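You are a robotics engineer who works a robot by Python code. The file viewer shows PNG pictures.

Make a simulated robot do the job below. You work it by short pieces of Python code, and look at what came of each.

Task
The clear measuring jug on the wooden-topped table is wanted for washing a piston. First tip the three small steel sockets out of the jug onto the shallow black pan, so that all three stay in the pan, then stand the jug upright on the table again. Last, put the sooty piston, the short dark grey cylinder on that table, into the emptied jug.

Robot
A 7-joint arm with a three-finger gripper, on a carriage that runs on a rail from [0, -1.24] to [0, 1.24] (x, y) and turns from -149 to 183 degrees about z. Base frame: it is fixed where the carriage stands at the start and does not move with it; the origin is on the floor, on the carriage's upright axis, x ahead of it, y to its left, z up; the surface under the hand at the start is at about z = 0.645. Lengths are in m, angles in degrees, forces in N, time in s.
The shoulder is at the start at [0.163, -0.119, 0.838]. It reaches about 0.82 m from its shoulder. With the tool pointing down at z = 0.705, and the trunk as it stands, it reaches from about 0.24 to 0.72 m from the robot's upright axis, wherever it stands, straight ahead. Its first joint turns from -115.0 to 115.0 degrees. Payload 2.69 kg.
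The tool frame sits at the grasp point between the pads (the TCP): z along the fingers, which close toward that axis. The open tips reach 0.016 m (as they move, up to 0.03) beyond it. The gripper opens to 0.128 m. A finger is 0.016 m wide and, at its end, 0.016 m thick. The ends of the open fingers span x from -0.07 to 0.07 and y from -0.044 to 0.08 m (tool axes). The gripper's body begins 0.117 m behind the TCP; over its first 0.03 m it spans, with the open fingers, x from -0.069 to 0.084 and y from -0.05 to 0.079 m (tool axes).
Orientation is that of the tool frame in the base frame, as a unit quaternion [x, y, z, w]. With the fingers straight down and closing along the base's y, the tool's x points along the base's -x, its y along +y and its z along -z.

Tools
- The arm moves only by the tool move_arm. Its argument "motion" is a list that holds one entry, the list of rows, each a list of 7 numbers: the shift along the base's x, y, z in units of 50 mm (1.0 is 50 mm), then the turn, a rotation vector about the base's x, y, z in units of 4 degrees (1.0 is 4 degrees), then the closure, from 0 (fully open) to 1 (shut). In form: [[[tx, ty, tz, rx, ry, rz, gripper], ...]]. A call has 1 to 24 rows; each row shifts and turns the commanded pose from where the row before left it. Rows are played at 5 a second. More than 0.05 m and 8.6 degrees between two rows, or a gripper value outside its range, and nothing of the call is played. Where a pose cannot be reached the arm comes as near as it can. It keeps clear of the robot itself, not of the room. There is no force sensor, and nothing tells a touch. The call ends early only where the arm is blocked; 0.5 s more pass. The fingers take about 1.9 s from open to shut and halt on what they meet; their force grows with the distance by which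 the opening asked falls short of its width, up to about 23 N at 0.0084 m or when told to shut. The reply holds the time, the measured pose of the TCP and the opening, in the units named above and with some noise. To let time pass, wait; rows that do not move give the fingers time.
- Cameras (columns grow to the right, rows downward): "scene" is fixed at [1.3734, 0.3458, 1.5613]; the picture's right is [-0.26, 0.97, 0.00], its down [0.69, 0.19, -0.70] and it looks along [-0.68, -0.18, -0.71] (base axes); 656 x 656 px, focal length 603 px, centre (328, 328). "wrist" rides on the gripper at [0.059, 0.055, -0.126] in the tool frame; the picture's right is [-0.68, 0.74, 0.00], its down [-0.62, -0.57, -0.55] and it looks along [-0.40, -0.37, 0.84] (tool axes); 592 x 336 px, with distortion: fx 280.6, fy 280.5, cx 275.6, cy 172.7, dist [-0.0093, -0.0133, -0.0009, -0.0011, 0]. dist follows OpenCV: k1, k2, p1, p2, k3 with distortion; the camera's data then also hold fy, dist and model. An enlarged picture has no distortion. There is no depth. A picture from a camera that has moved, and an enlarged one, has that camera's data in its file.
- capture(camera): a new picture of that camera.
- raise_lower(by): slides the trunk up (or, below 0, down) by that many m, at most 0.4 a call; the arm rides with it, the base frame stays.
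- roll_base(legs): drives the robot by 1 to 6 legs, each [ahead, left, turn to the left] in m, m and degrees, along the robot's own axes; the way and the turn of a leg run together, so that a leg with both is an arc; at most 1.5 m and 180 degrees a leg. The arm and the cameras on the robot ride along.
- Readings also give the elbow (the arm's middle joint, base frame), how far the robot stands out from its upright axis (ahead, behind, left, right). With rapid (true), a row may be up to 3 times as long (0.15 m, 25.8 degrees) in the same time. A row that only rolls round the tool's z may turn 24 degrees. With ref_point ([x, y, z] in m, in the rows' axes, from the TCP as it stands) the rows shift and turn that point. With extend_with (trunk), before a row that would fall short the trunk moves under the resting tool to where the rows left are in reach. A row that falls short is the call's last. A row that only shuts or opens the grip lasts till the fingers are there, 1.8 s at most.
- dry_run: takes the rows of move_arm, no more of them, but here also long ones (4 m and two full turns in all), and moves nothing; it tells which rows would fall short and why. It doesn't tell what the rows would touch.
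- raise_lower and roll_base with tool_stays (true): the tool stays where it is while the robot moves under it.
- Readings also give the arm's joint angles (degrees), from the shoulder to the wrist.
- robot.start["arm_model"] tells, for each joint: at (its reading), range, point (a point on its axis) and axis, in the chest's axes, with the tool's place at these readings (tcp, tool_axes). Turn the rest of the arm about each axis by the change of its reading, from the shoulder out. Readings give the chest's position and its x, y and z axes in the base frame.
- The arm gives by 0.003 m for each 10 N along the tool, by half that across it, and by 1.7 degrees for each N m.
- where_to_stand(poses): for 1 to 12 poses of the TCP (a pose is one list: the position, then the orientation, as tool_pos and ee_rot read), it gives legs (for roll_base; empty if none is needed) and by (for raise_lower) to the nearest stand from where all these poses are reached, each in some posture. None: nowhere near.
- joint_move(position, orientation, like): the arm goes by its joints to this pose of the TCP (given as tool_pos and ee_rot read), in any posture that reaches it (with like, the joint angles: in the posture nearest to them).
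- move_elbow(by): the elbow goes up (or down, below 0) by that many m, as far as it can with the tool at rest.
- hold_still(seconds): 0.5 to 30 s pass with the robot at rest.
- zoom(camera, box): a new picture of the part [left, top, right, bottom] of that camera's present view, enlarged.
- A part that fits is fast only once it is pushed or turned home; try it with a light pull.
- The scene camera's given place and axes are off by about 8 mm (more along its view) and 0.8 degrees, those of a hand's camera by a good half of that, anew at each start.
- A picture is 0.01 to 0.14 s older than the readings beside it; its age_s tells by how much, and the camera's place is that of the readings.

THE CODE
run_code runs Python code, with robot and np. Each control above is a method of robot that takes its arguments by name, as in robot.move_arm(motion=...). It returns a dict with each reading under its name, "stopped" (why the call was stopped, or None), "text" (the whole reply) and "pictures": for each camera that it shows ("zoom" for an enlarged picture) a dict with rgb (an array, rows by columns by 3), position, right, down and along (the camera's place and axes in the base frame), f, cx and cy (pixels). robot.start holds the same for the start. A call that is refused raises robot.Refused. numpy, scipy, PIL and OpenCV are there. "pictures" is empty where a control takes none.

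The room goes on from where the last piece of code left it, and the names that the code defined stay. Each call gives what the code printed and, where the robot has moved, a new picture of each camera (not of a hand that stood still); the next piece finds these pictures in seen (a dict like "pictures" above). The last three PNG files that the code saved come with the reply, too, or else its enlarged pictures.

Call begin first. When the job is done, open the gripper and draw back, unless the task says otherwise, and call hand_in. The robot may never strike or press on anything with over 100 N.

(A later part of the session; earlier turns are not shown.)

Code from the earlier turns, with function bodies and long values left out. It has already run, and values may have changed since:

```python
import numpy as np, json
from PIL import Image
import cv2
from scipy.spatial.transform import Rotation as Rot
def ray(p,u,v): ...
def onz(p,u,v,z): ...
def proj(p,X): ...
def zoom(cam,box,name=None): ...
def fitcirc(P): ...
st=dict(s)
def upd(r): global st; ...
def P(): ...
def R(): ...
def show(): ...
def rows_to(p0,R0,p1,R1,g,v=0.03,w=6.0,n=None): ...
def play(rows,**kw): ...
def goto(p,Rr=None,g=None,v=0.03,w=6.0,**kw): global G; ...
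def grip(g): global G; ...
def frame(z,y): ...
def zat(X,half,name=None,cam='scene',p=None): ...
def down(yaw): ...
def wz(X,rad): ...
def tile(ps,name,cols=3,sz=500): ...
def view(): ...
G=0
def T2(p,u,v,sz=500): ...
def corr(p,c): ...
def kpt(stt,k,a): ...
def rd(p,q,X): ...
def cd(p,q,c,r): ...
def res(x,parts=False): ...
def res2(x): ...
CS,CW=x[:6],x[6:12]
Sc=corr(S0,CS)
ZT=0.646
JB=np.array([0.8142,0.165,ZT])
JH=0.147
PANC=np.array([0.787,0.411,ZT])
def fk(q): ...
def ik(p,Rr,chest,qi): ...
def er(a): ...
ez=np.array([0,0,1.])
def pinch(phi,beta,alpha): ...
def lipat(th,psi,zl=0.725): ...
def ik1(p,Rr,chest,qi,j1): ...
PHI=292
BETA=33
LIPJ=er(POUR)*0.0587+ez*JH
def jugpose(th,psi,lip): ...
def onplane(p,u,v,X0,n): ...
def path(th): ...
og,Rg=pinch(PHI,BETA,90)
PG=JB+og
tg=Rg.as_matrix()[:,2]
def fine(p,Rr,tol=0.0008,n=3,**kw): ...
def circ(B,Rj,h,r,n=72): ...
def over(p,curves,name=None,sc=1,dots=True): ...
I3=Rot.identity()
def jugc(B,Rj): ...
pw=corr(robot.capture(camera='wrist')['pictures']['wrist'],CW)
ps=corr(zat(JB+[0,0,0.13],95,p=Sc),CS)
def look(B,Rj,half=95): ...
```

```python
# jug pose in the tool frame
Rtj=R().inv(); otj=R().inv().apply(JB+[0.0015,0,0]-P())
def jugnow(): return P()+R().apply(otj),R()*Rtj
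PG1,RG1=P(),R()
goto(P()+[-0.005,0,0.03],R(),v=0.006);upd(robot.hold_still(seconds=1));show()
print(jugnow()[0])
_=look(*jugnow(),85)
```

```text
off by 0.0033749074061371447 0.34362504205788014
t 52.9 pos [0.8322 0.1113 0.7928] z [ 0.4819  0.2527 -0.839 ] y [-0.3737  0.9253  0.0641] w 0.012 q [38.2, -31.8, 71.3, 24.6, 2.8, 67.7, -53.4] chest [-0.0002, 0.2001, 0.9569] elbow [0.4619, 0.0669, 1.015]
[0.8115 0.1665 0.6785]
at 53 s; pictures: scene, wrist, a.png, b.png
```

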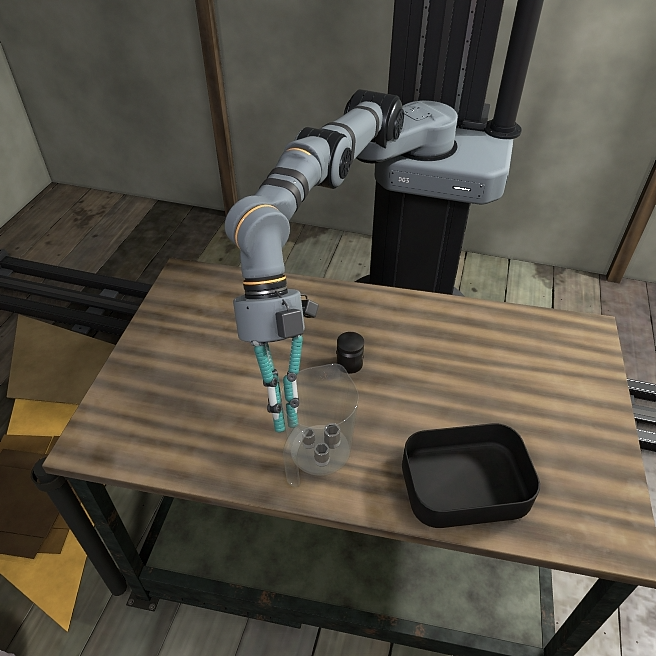

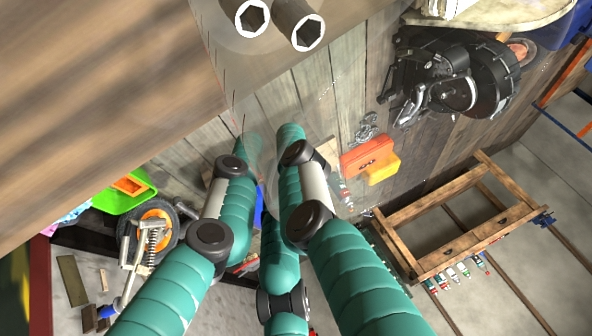

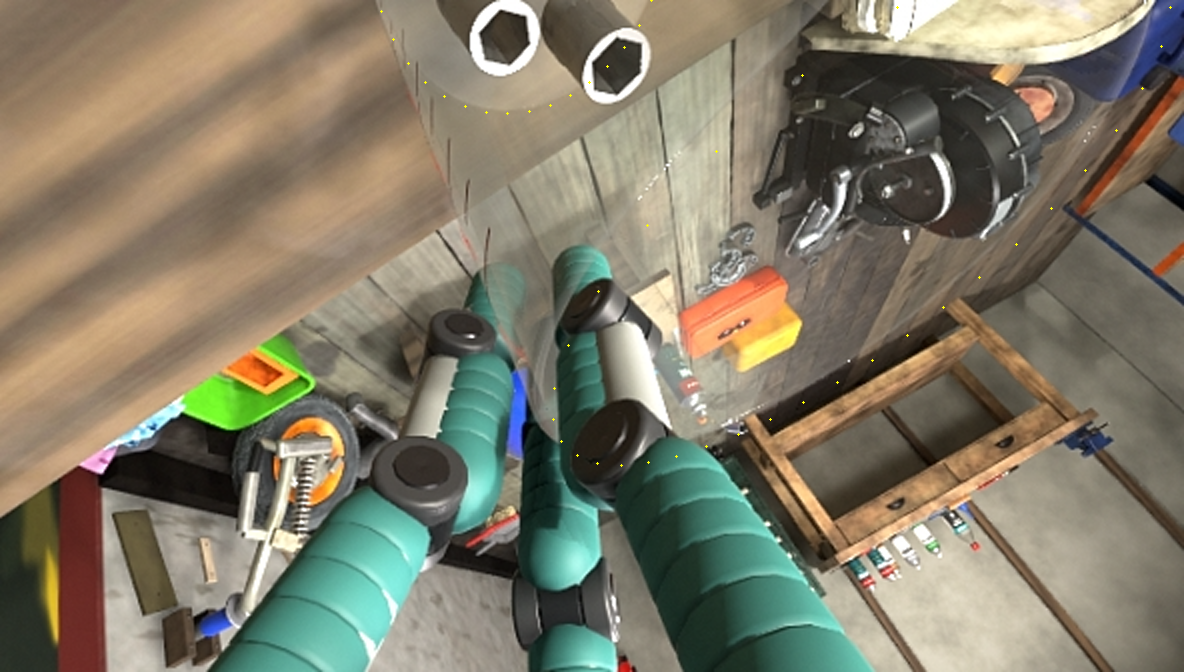

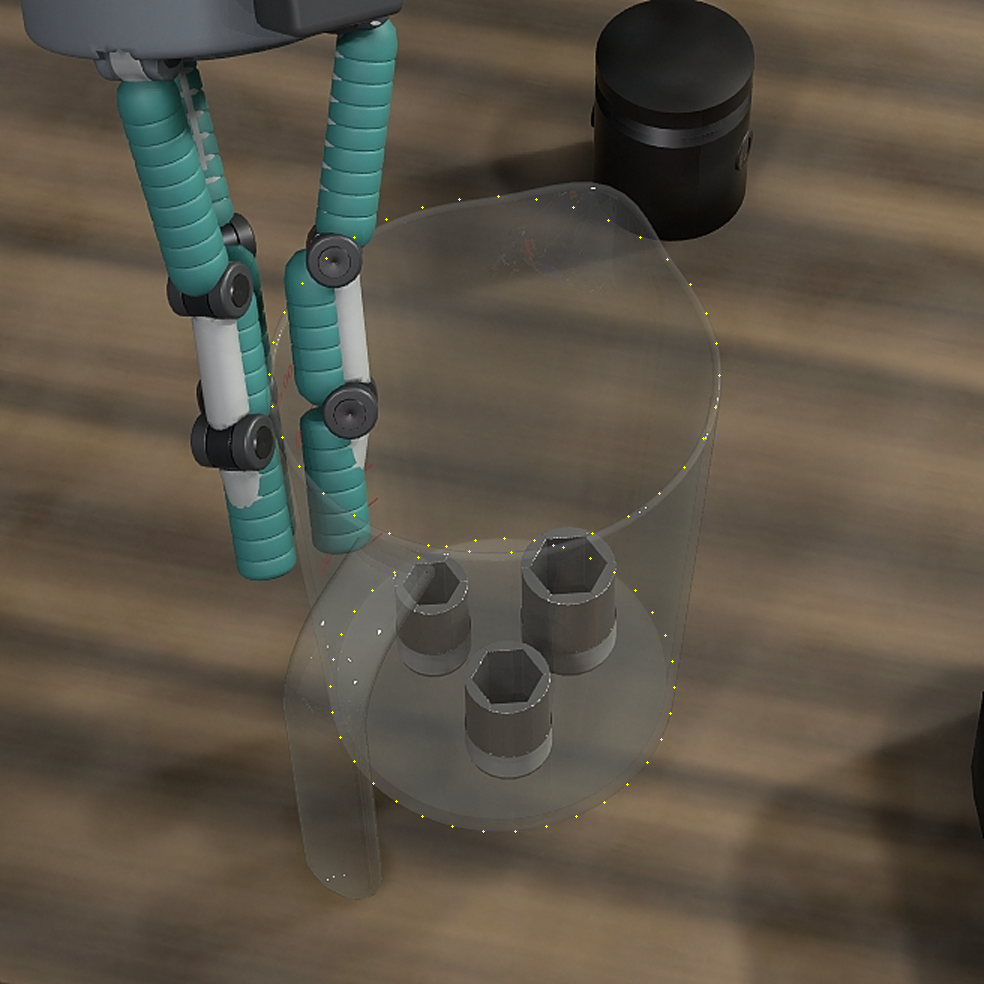

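```python
def toolfor(B,Rj):
    Rt=Rj*Rtj.inv(); return B-Rt.apply(otj),Rt
KEY=[(0,65,[0.755,0.33,0.875]),(20,66,[0.745,0.345,0.872]),(40,70,[0.745,0.36,0.85]),(60,82,[0.755,0.37,0.81]),(75,95,[0.775,0.375,0.772]),(90,106,[0.79,0.38,0.735]),(105,112,[0.797,0.385,0.708]),(115,112,[0.797,0.385,0.70]),(125,112,[0.797,0.385,0.70]),(135,112,[0.797,0.385,0.70])]
PA=er(112);PBv=er(22)
def jugpts(B,Rj):
    pts=[circ(B,Rj,h,0.05+0.0097*h/JH,48) for h in np.linspace(0,JH,16)]
    H=[];poly=np.array([[0.056,0.138],[0.099,0.125],[0.10,0.033]])
    for i in range(2):
        for u in np.linspace(0,1,12):
            r_,h=poly[i]*(1-u)+poly[i+1]*u
            for w_ in(-0.01,0.01): H.append(er(-7)*r_+er(83)*w_+ez*h)
    H.append(er(173.5)*0.072+ez*JH)
    return np.vstack(pts+[B+Rj.apply(np.array(H))])
def panclear(X):
    a=np.abs((X-PANC)@PA)-(0.102-0.04);b=np.abs((X-PANC)@PBv)-(0.081-0.04)
    sd=np.hypot(np.maximum(a,0),np.maximum(b,0))+np.minimum(np.maximum(a,b),0)-0.04
    return np.minimum(np.hypot(sd,np.maximum(X[:,2]-0.699,0)),X[:,2]-0.65).min()
ch=np.array([0,0.45,1.0])
for th in range(0,136,10):
    B,Rj=path(th);pt,Rt=toolfor(B,Rj);wc=pt-0.28*Rt.as_matrix()[:,2]
    d=np.hypot(np.hypot(*(wc-ch-[0.06,0,0])[:2])-0.157,wc[2]-ch[2])
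    print(th,'wc',np.round(wc,3),'reach',round(d,3),'clear',round(panclear(jugpts(B,Rj)),3),'cam',round(panclear(np.array([pt+Rt.apply([.059,.055,-.126]),pt+Rt.apply([-.055,.035,-.14])])),3))
```

```text
0 wc [0.616 0.152 1.078] reach 0.48 clear 0.029 cam 0.266
10 wc [0.628 0.194 1.111] reach 0.48 clear 0.032 cam 0.281
20 wc [0.642 0.24  1.138] reach 0.482 clear 0.047 cam 0.296
30 wc [0.664 0.289 1.147] reach 0.491 clear 0.057 cam 0.297
40 wc [0.684 0.342 1.147] reach 0.498 clear 0.07 cam 0.297
50 wc [0.704 0.391 1.129] reach 0.506 clear 0.071 cam 0.284
60 wc [0.714 0.442 1.102] reach 0.507 clear 0.069 cam 0.267
70 wc [0.716 0.488 1.061] reach 0.504 clear 0.06 cam 0.231
80 wc [0.705 0.529 1.011] reach 0.493 clear 0.051 cam 0.186
90 wc [0.685 0.561 0.955] reach 0.48 clear 0.04 cam 0.14
100 wc [0.665 0.589 0.898] reach 0.475 clear 0.034 cam 0.099
110 wc [0.65  0.612 0.841] reach 0.482 clear 0.031 cam 0.064
120 wc [0.643 0.631 0.789] reach 0.5 clear 0.029 cam 0.039
130 wc [0.638 0.641 0.738] reach 0.522 clear 0.03 cam 0.027
at 53 s; pictures: none, as the robot has not moved
```

```python
upd(robot.raise_lower(by=0.045));show()
B0,Rj0=path(0);pt0,Rt0=toolfor(B0,Rj0)
pre=pt0+[0,-0.25,0.0]
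print(pt0)
# first: up and nearer, keeping y, then drive
goto([pt0[0],P()[1],pt0[2]+0.01],Rt0,v=0.012);show()
dy=pt0[1]-P()[1]
upd(robot.roll_base(legs=[[0,float(dy),0]]));show()
upd(robot.roll_base(legs=[[0,float(0.45-st['chest position'][1]),0]],tool_stays=True));show()
def pathrows(ths,start=None):
    p0,R0=start or (P(),R());rows=[]
    for th in ths:
        p1,R1=toolfor(*path(th));rows+=rows_to(p0,R0,p1,R1,1.0,n=1);p0,R0=p1,R1
    return rows
d=robot.dry_run(motion=[[list(map(float,r_)) for r_ in pathrows(np.arange(0,131,6))]]);print(d['text'])
_=look(*jugnow(),95)
```

```text
t 54.0 pos [0.8338 0.1108 0.8368] z [ 0.4822  0.2523 -0.839 ] y [-0.3719  0.926   0.0647] w 0.012 q [38.4, -32.1, 71.9, 23.9, 2.7, 67.9, -53.2] chest [-0.0001, 0.1991, 1.0029] elbow [0.4646, 0.0668, 1.0601]
[0.7508 0.2221 0.8426]
t 56.9 pos [0.75   0.1104 0.8535] z [ 0.4818  0.2512 -0.8395] y [-0.3801  0.9231  0.0581] w 0.012 q [71.8, -71.0, 63.0, 38.9, 4.2, 58.7, -47.2] chest [-0.0005, 0.1991, 1.003] elbow [0.3778, 0.0438, 1.0982]
t 57.9 pos [0.7507 0.2294 0.8536] z [ 0.4843  0.2455 -0.8397] y [-0.3782  0.9242  0.0521] w 0.012 q [71.7, -71.2, 62.9, 39.0, 3.9, 58.5, -46.8] chest [0.0015, 0.3173, 1.0021] elbow [0.3786, 0.1612, 1.1055]
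t 61.2 pos [0.7512 0.2283 0.8525] z [ 0.4789  0.2551 -0.84  ] y [-0.3828  0.9218  0.0616] w 0.012 q [64.7, -48.1, 65.4, 33.6, 7.4, 69.3, -66.8] chest [0.0009, 0.4481, 1.0027] elbow [0.3901, 0.2235, 1.0917]
every row is in reach
at 61 s; pictures: scene, wrist, a.png, b.png
```

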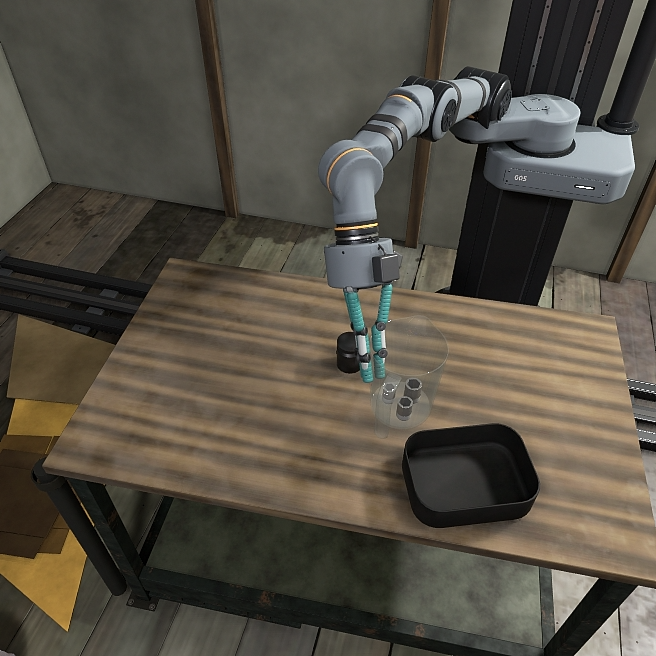

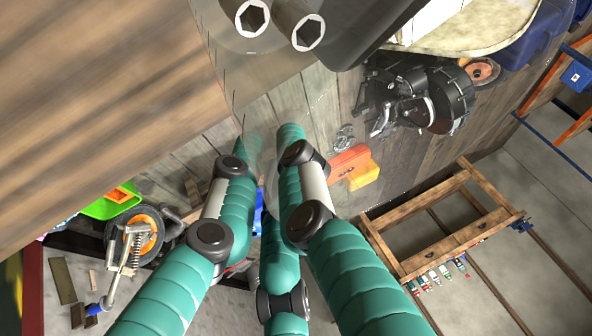

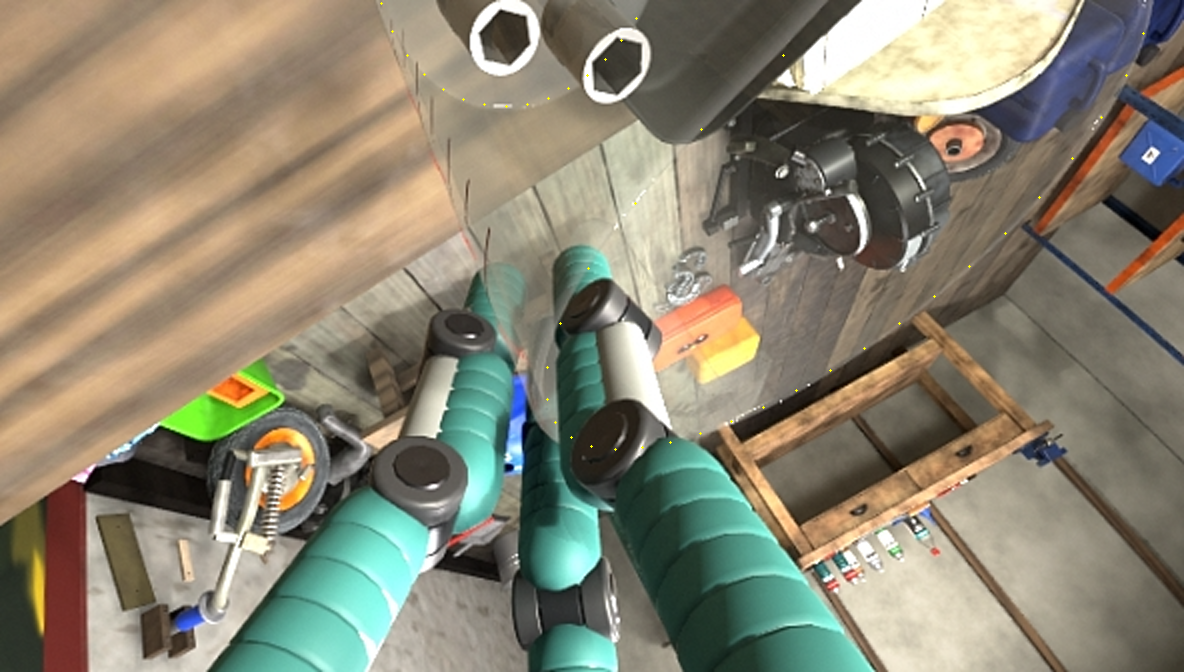

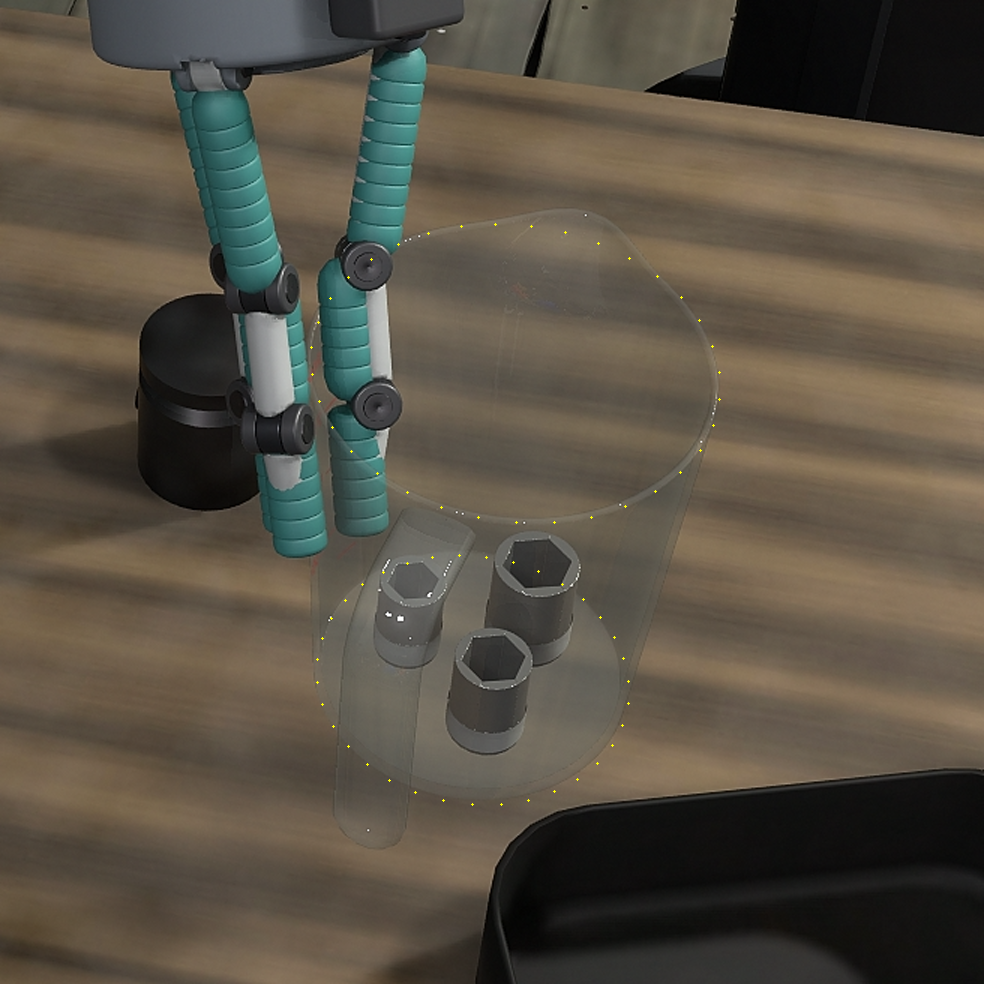

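```python
play(pathrows(np.arange(0,67,3)));show()
def jstate():
    B,Rj=jugnow();print('tilt',np.degrees(np.arccos(Rj.apply(ez)[2])),'lip',B+Rj.apply(LIPJ),'clear',panclear(jugpts(B,Rj)))
upd(robot.hold_still(seconds=0.6));jstate()
_=look(*jugnow(),110)
```

```text
t 66.3 pos [0.8017 0.3019 0.8739] z [ 0.3085 -0.6019 -0.7366] y [-0.7154  0.3636 -0.5967] w 0.012 q [19.3, -28.0, 66.3, 33.8, -66.9, 82.9, -58.9] chest [0.0009, 0.4485, 1.0027] elbow [0.4824, 0.4369, 1.0883]
tilt 65.58569954924057 lip [0.7618 0.3722 0.7963] clear 0.06460242610257823
at 67 s; pictures: scene, wrist, a.png, b.png
```

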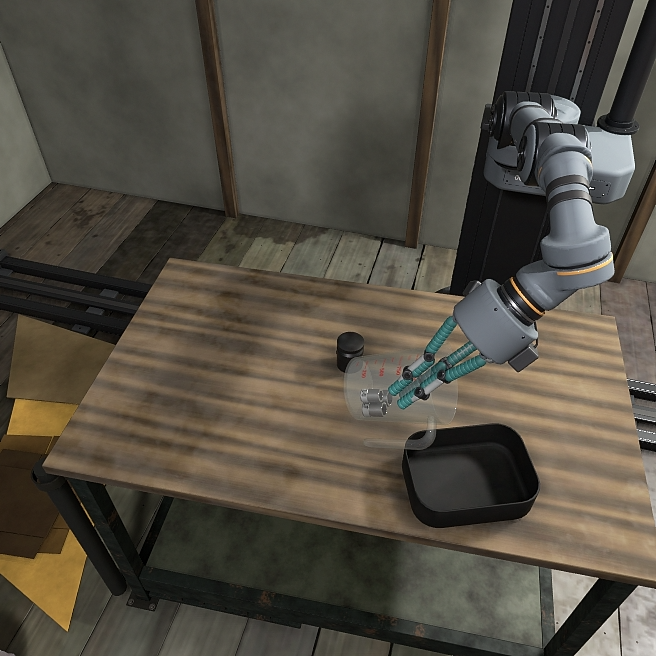

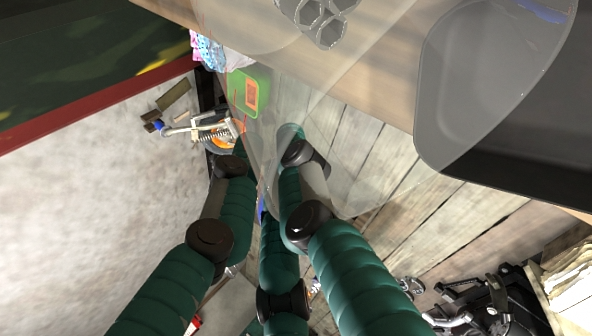

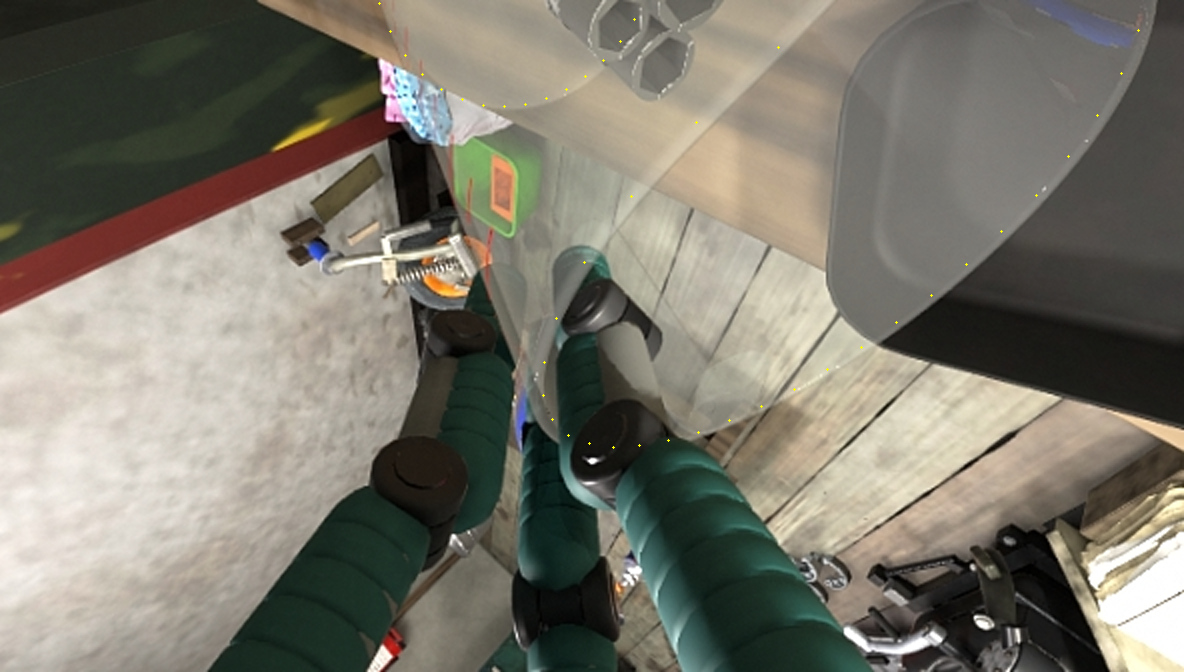

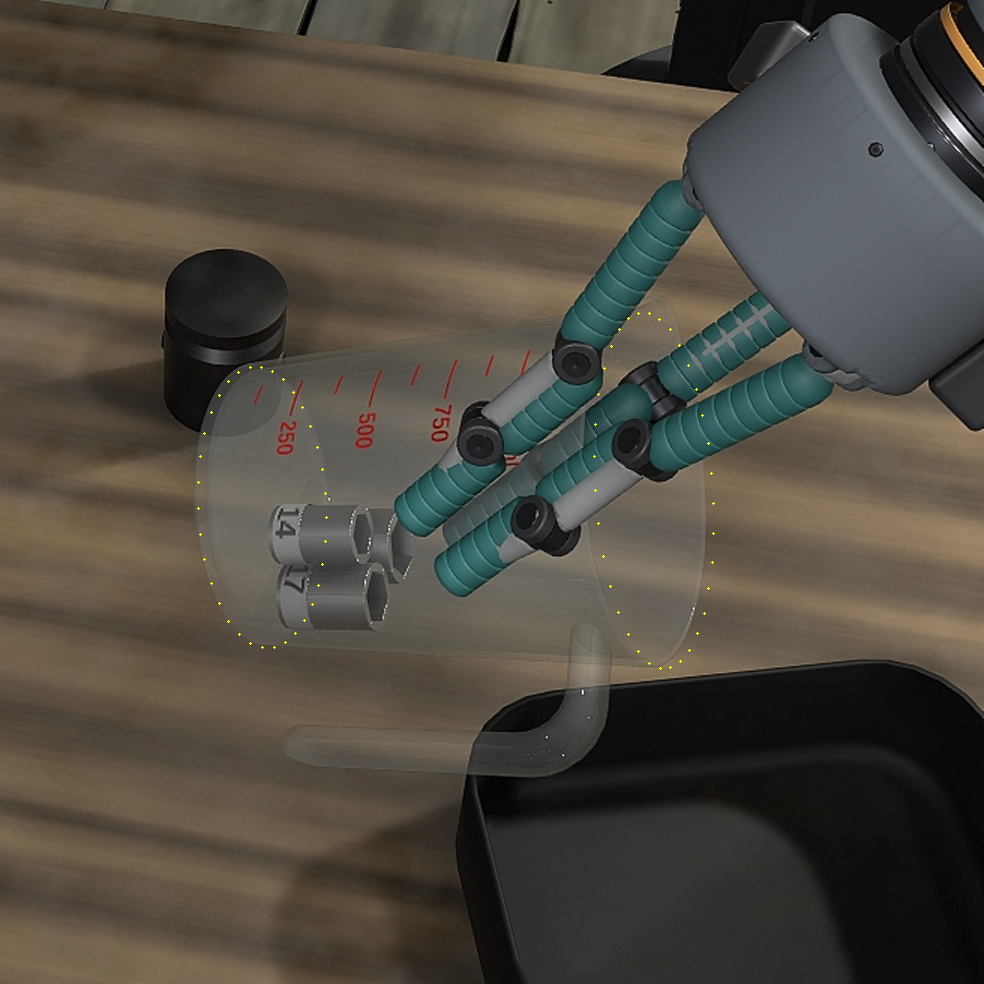

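```python
play(pathrows(np.arange(68,97,2)));upd(robot.hold_still(seconds=0.8));show();jstate()
_=look(*jugnow(),120)
```

```text
t 71.0 pos [0.8418 0.3751 0.8268] z [ 0.5928 -0.731  -0.3378] y [-0.687  -0.2402 -0.6858] w 0.012 q [23.8, -46.7, 85.5, 32.7, -101.6, 79.0, -42.7] chest [0.0005, 0.4477, 1.0131] elbow [0.4707, 0.4923, 0.9987]
tilt 96.04292470972133 lip [0.7957 0.3827 0.7242] clear 0.036357732112476816
at 71 s; pictures: scene, wrist, a.png, b.png
```

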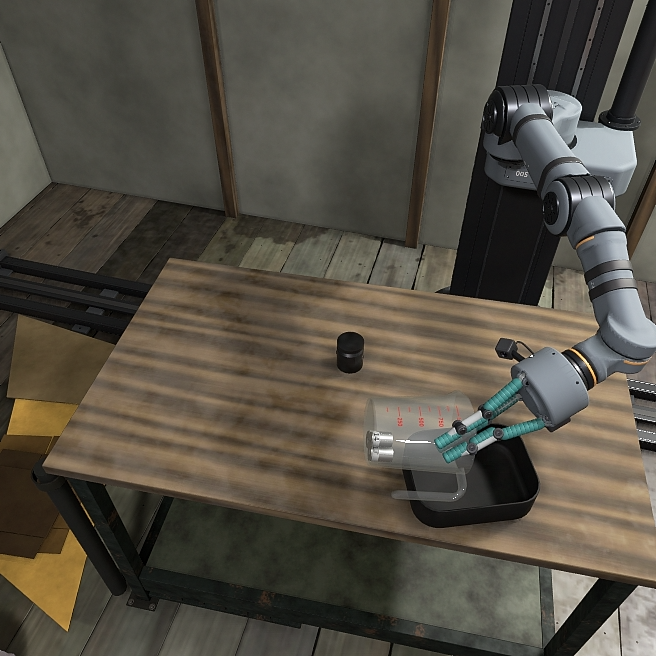

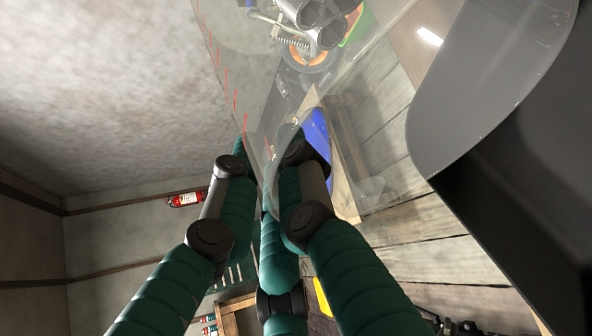

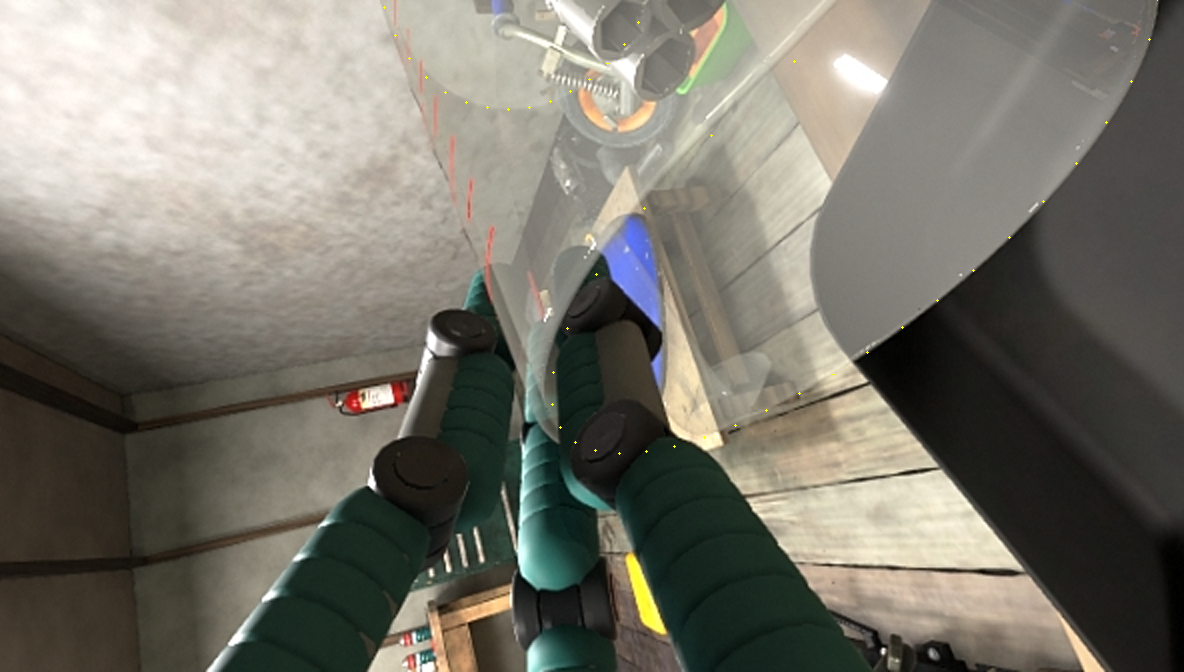

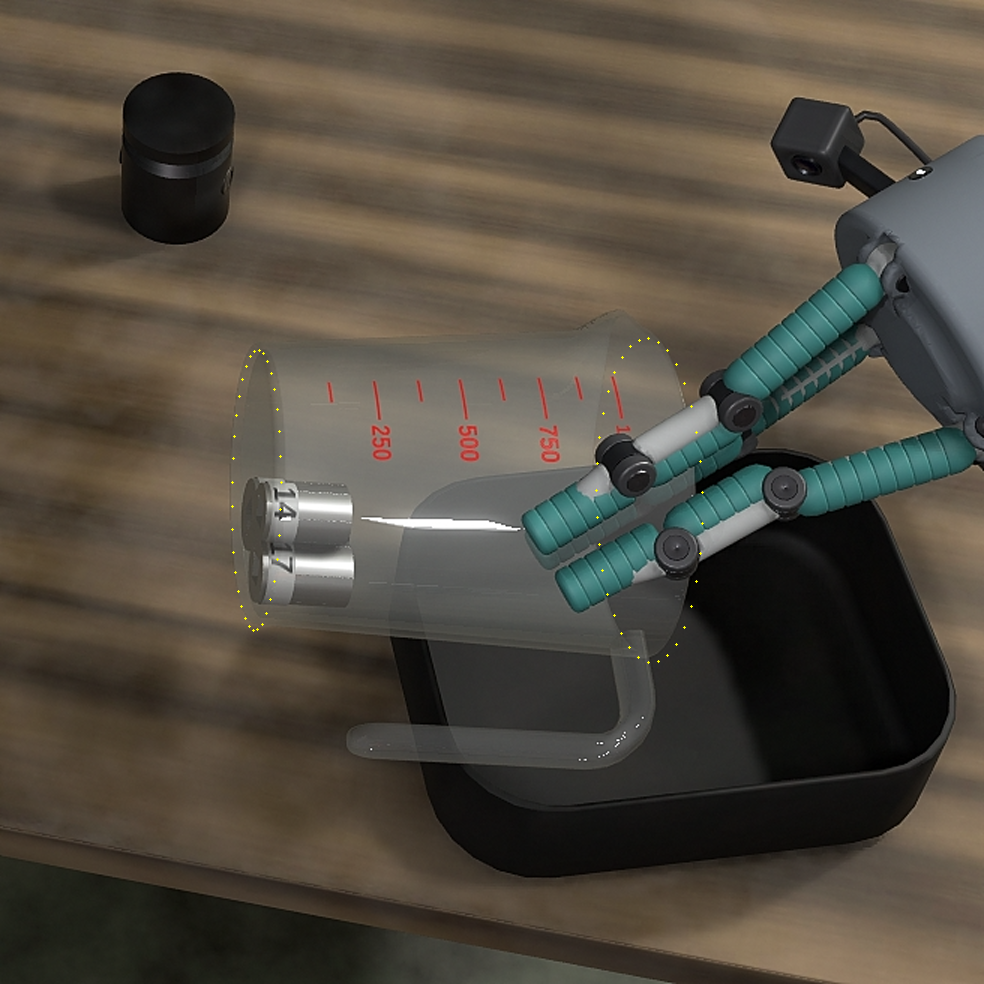

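```python
KEY=KEY[:6]+[(96,108.4,[0.793,0.382,0.724]),(100,110,[0.794,0.385,0.707]),(105,112,[0.794,0.387,0.696]),(112,112,[0.794,0.387,0.690]),(125,112,[0.794,0.387,0.690]),(135,112,[0.794,0.387,0.695])]
for th in (100,105,110,115,120,125,130):
    B,Rj=path(th);pt,Rt=toolfor(B,Rj)
    print(th,round(panclear(jugpts(B,Rj)),3),round(panclear(np.array([pt+Rt.apply([.059,.055,-.126]),pt+Rt.apply([-.055,.035,-.14])])),3),pt-0.28*Rt.as_matrix()[:,2])
upd(robot.raise_lower(by=-0.06,tool_stays=True));show()
play(pathrows(np.arange(96.75,108.1,0.75)));upd(robot.hold_still(seconds=1.5));show();jstate()
_=look(*jugnow(),120)
```

```text
100 0.025 0.09 [0.6646 0.591  0.8884]
105 0.022 0.068 [0.6519 0.6022 0.856 ]
110 0.019 0.053 [0.6471 0.6142 0.8291]
115 0.018 0.042 [0.643  0.6244 0.8037]
120 0.019 0.034 [0.6397 0.6326 0.7791]
125 0.019 0.029 [0.6372 0.6388 0.7539]
130 0.022 0.029 [0.6355 0.6429 0.7307]
t 72.7 pos [0.841  0.3745 0.8249] z [ 0.5929 -0.7311 -0.3377] y [-0.6884 -0.2425 -0.6836] w 0.012 q [26.1, -49.4, 77.3, 36.0, -100.1, 80.7, -48.3] chest [0.0006, 0.4468, 0.9514] elbow [0.4639, 0.4886, 0.9793]
t 77.7 pos [0.8332 0.4038 0.8012] z [ 0.6523 -0.744  -0.1446] y [-0.6218 -0.4163 -0.6634] w 0.0115 q [25.1, -52.7, 86.0, 36.5, -116.1, 87.8, -42.0] chest [0.0005, 0.4469, 0.9516] elbow [0.459, 0.511, 0.9374]
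tilt 108.33545330110294 lip [0.7944 0.3878 0.6966] clear 0.023199426386852885
at 78 s; pictures: scene, wrist, a.png, b.png
```

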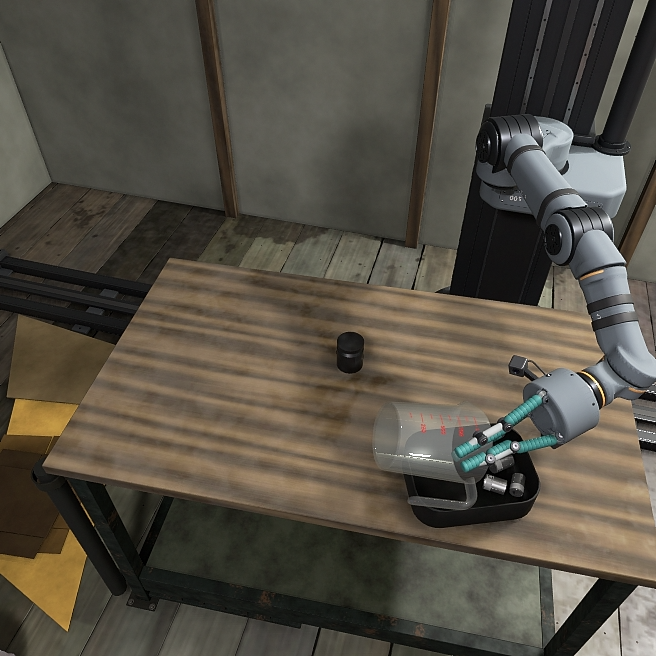

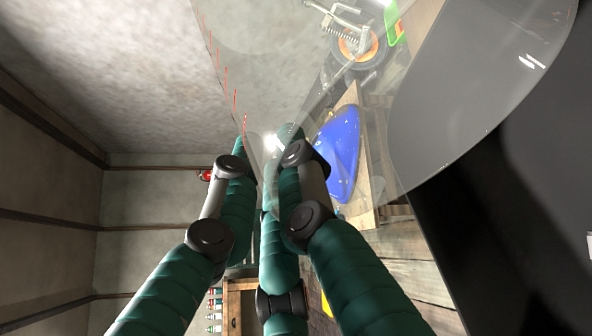

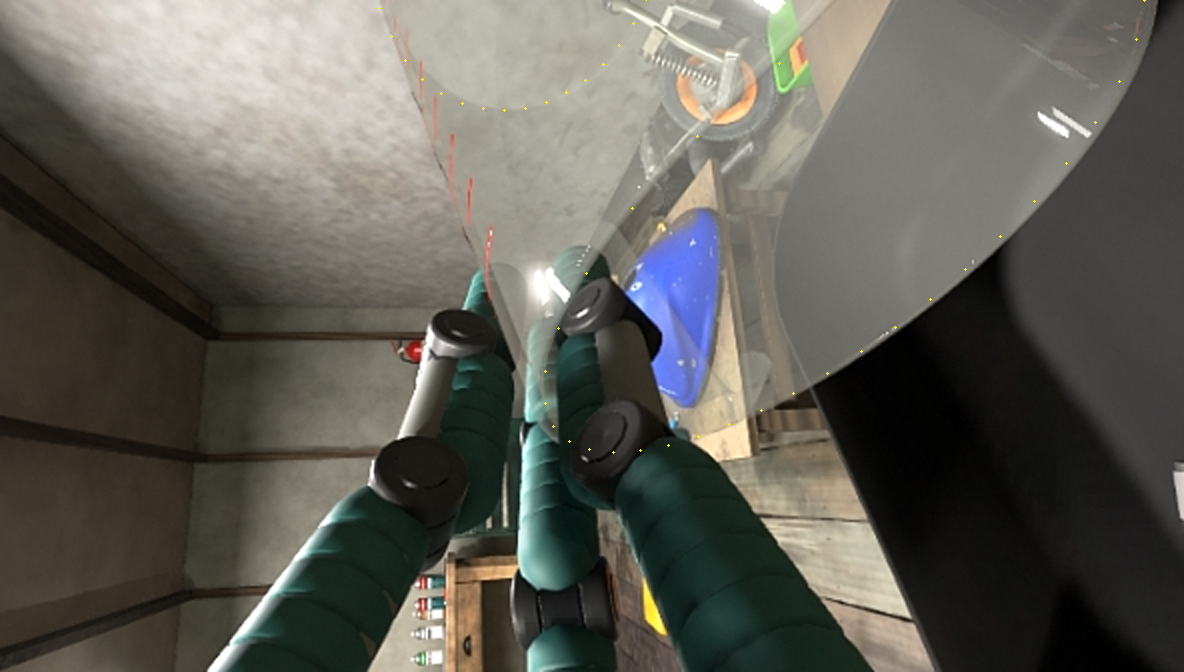

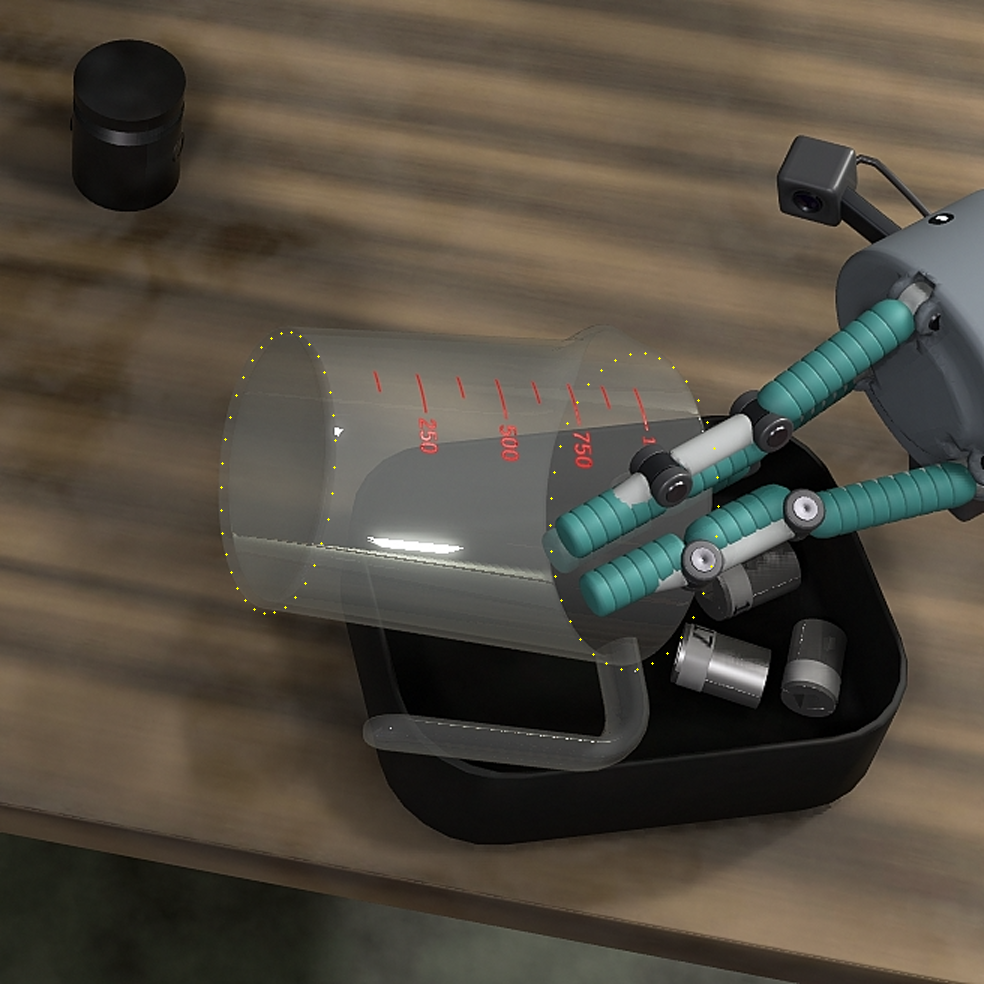

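```python
upd(robot.raise_lower(by=0.055));show();jstate()
p0,R0=P(),R();rows=[]
for th in np.arange(104,-1,-4):
    p1,R1=toolfor(*path(th));p1=p1+[0,0,np.interp(th,[0,70,108],[0.01,0.01,0.055])]
    rows+=rows_to(p0,R0,p1,R1,1.0,n=1);p0,R0=p1,R1
play(rows);upd(robot.hold_still(seconds=0.8));show();jstate()
_=look(*jugnow(),95)
Zp2=zoom('scene',[390,395,550,555],'c.png')
```

```text
t 79.0 pos [0.8329 0.4025 0.8539] z [ 0.6553 -0.7415 -0.1438] y [-0.6189 -0.418  -0.665 ] w 0.0115 q [25.7, -53.4, 86.5, 35.4, -115.9, 87.8, -42.7] chest [0.0012, 0.4479, 1.0056] elbow [0.4583, 0.5149, 0.9889]
tilt 108.33615983509642 lip [0.7944 0.3864 0.7492] clear 0.07422911622711513
t 86.5 pos [0.7508 0.2235 0.8537] z [ 0.4827  0.249  -0.8396] y [-0.3727  0.926   0.0604] w 0.0115 q [66.4, -49.8, 67.6, 31.0, 6.8, 69.6, -65.9] chest [0.0, 0.4469, 1.0124] elbow [0.3866, 0.2214, 1.0894]
tilt 0.0324491921931969 lip [0.7552 0.3314 0.8862] clear 0.04014106133130115
at 86 s; pictures: scene, wrist, a.png, b.png, c.png
```

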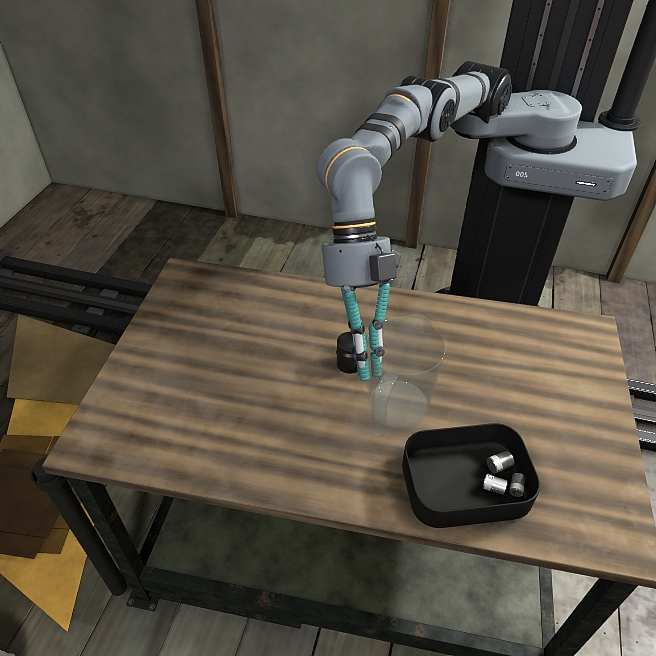

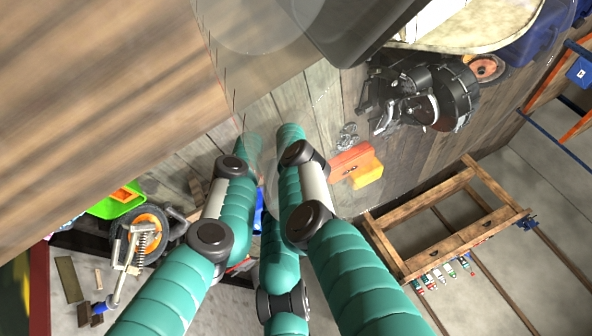

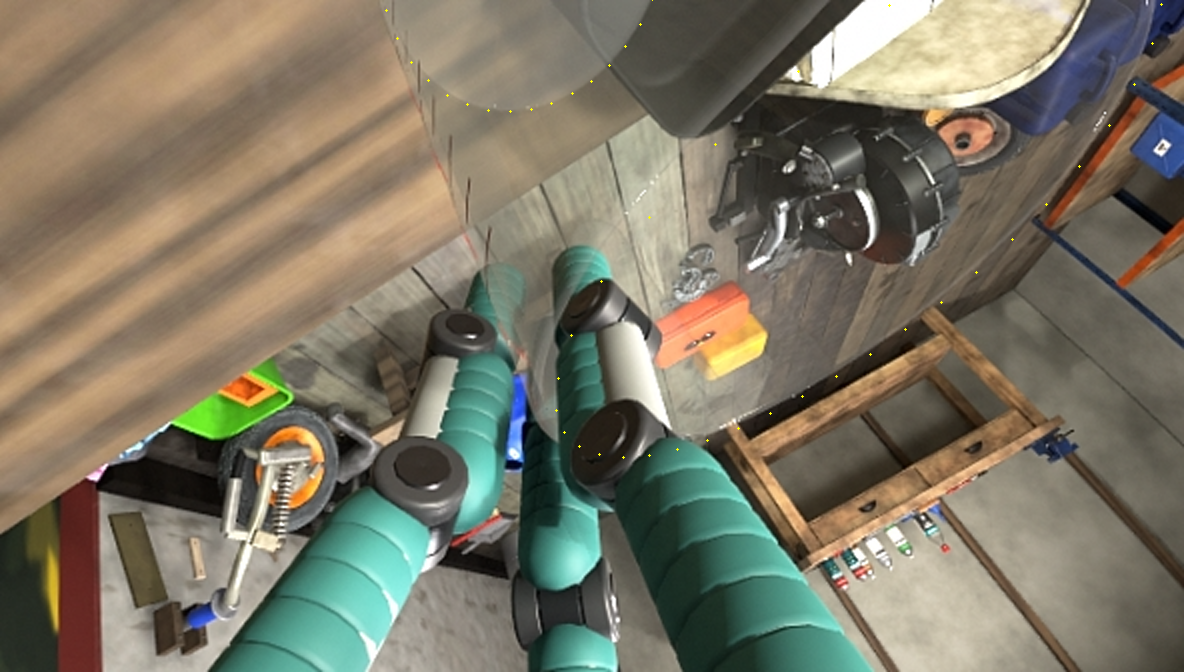

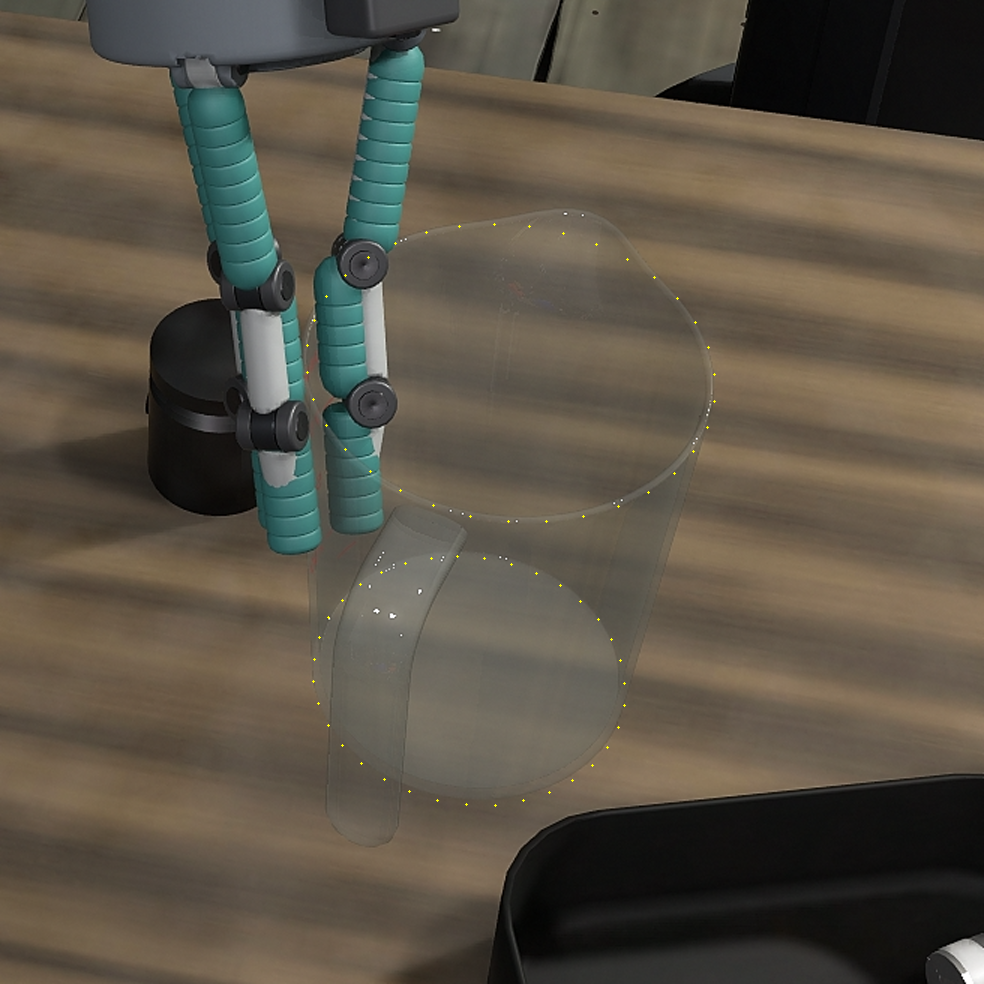

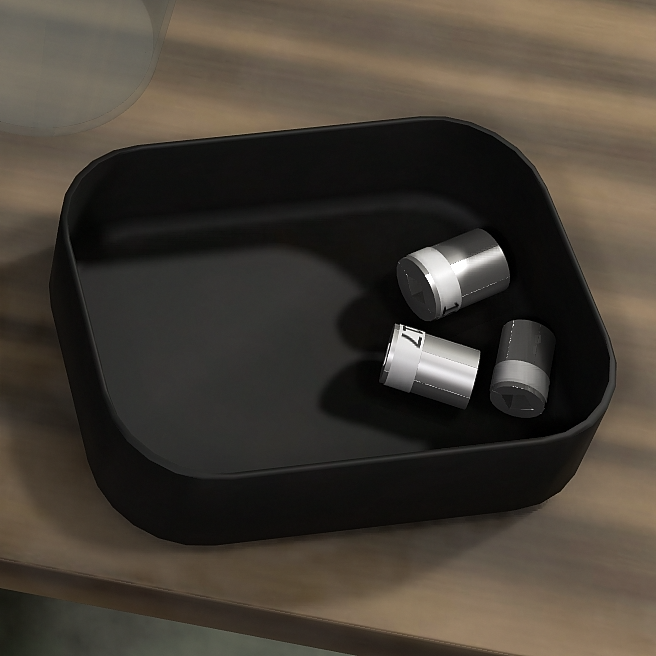

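```python
def tiltR(g,alpha=90):
    g=np.radians(g);return frame([np.sin(g),0,-np.cos(g)],[1,0,0])*Rot.from_euler('z',90-alpha,degrees=True)
for xj,gm in ((0.72,0),(0.735,0),(0.772,7),(0.772,8),(0.772,9),(0.772,10)):
    Rr=tiltR(gm);p=np.array([xj,0.165,ZT+0.095])+0.0117*Rr.as_matrix()[:,2]
    r=robot.where_to_stand(poses=[[*map(float,p),*map(float,Rr.as_quat())]]);print(xj,gm,np.round(p-0.28*Rr.as_matrix()[:,2],4),r['text'])
```

```text
0.72 0 [0.72   0.165  1.0093] legs: None
by: None
0.735 0 [0.735  0.165  1.0093] legs: None
by: None
0.772 7 [0.7393 0.165  1.0073] legs: None
by: None
0.772 8 [0.7347 0.165  1.0067] legs: None
by: None
0.772 9 [0.73  0.165 1.006] legs: None
by: None
0.772 10 [0.7254 0.165  1.0052] legs: None
by: None
at 86 s; pictures: scene, wrist
```

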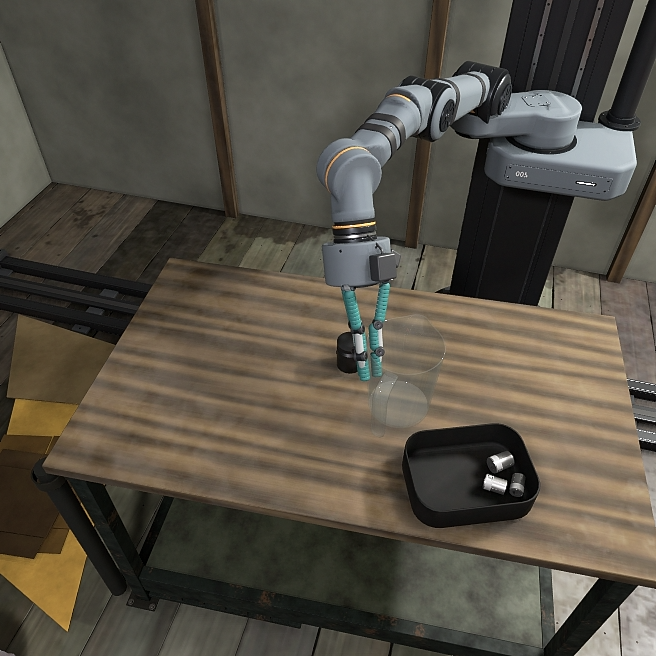

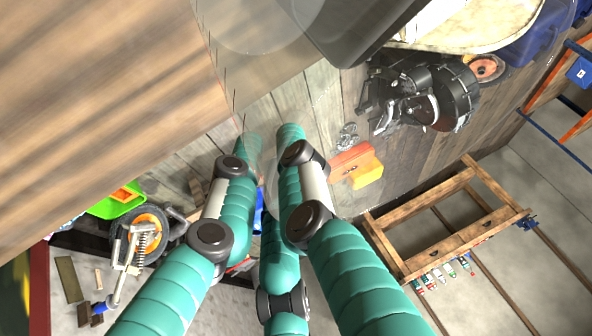

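```python
dy=0.165-jugnow()[0][1]
upd(robot.roll_base(legs=[[0,float(dy),0]]));show()
upd(robot.roll_base(legs=[[0,float(0.165-st['chest position'][1]),0]],tool_stays=True));show();print(jugnow()[0],st['robot x, y, heading'],st['chest axes'])
def dry(p,Rr,n=12):
    return robot.dry_run(motion=[[list(map(float,r_)) for r_ in rows_to(P(),R(),p,Rr,G,n=n)]])['text']
for xj,gm in ((0.70,0),(0.71,0),(0.72,0),(0.735,0),(0.772,7),(0.772,8),(0.772,9),(0.772,10),(0.772,12)):
    Rr=tiltR(gm);p=np.array([xj,0.165,ZT+0.095])+0.0117*Rr.as_matrix()[:,2]
    print(xj,gm,dry(p,Rr))
```

```text
t 88.0 pos [0.7494 0.1096 0.8546] z [ 0.4854  0.2465 -0.8388] y [-0.3687  0.9277  0.0592] w 0.0115 q [66.6, -50.0, 67.5, 31.0, 6.9, 69.6, -65.9] chest [-0.0003, 0.3348, 1.0119] elbow [0.3878, 0.106, 1.0883]
t 92.0 pos [0.7493 0.1057 0.8533] z [ 0.4842  0.2437 -0.8404] y [-0.3661  0.9287  0.0583] w 0.0115 q [72.2, -75.3, 63.1, 39.5, 2.4, 56.2, -41.1] chest [0.0002, 0.1627, 1.0064] elbow [0.3781, 0.0263, 1.1084]
[0.7291 0.1604 0.7386] [-0.0032, 0.1644, -0.7] [[1.0, -0.0081, 0.0003], [0.0081, 1.0, 0.0], [-0.0003, 0.0, 1.0]]
0.7 0 every row is in reach
0.71 0 every row is in reach
0.72 0 every row is in reach
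0.735 0 every row is in reach
0.772 7 every row is in reach
0.772 8 every row is in reach
0.772 9 every row is in reach
0.772 10 every row is in reach
0.772 12 every row is in reach
at 92 s; pictures: scene, wrist
```

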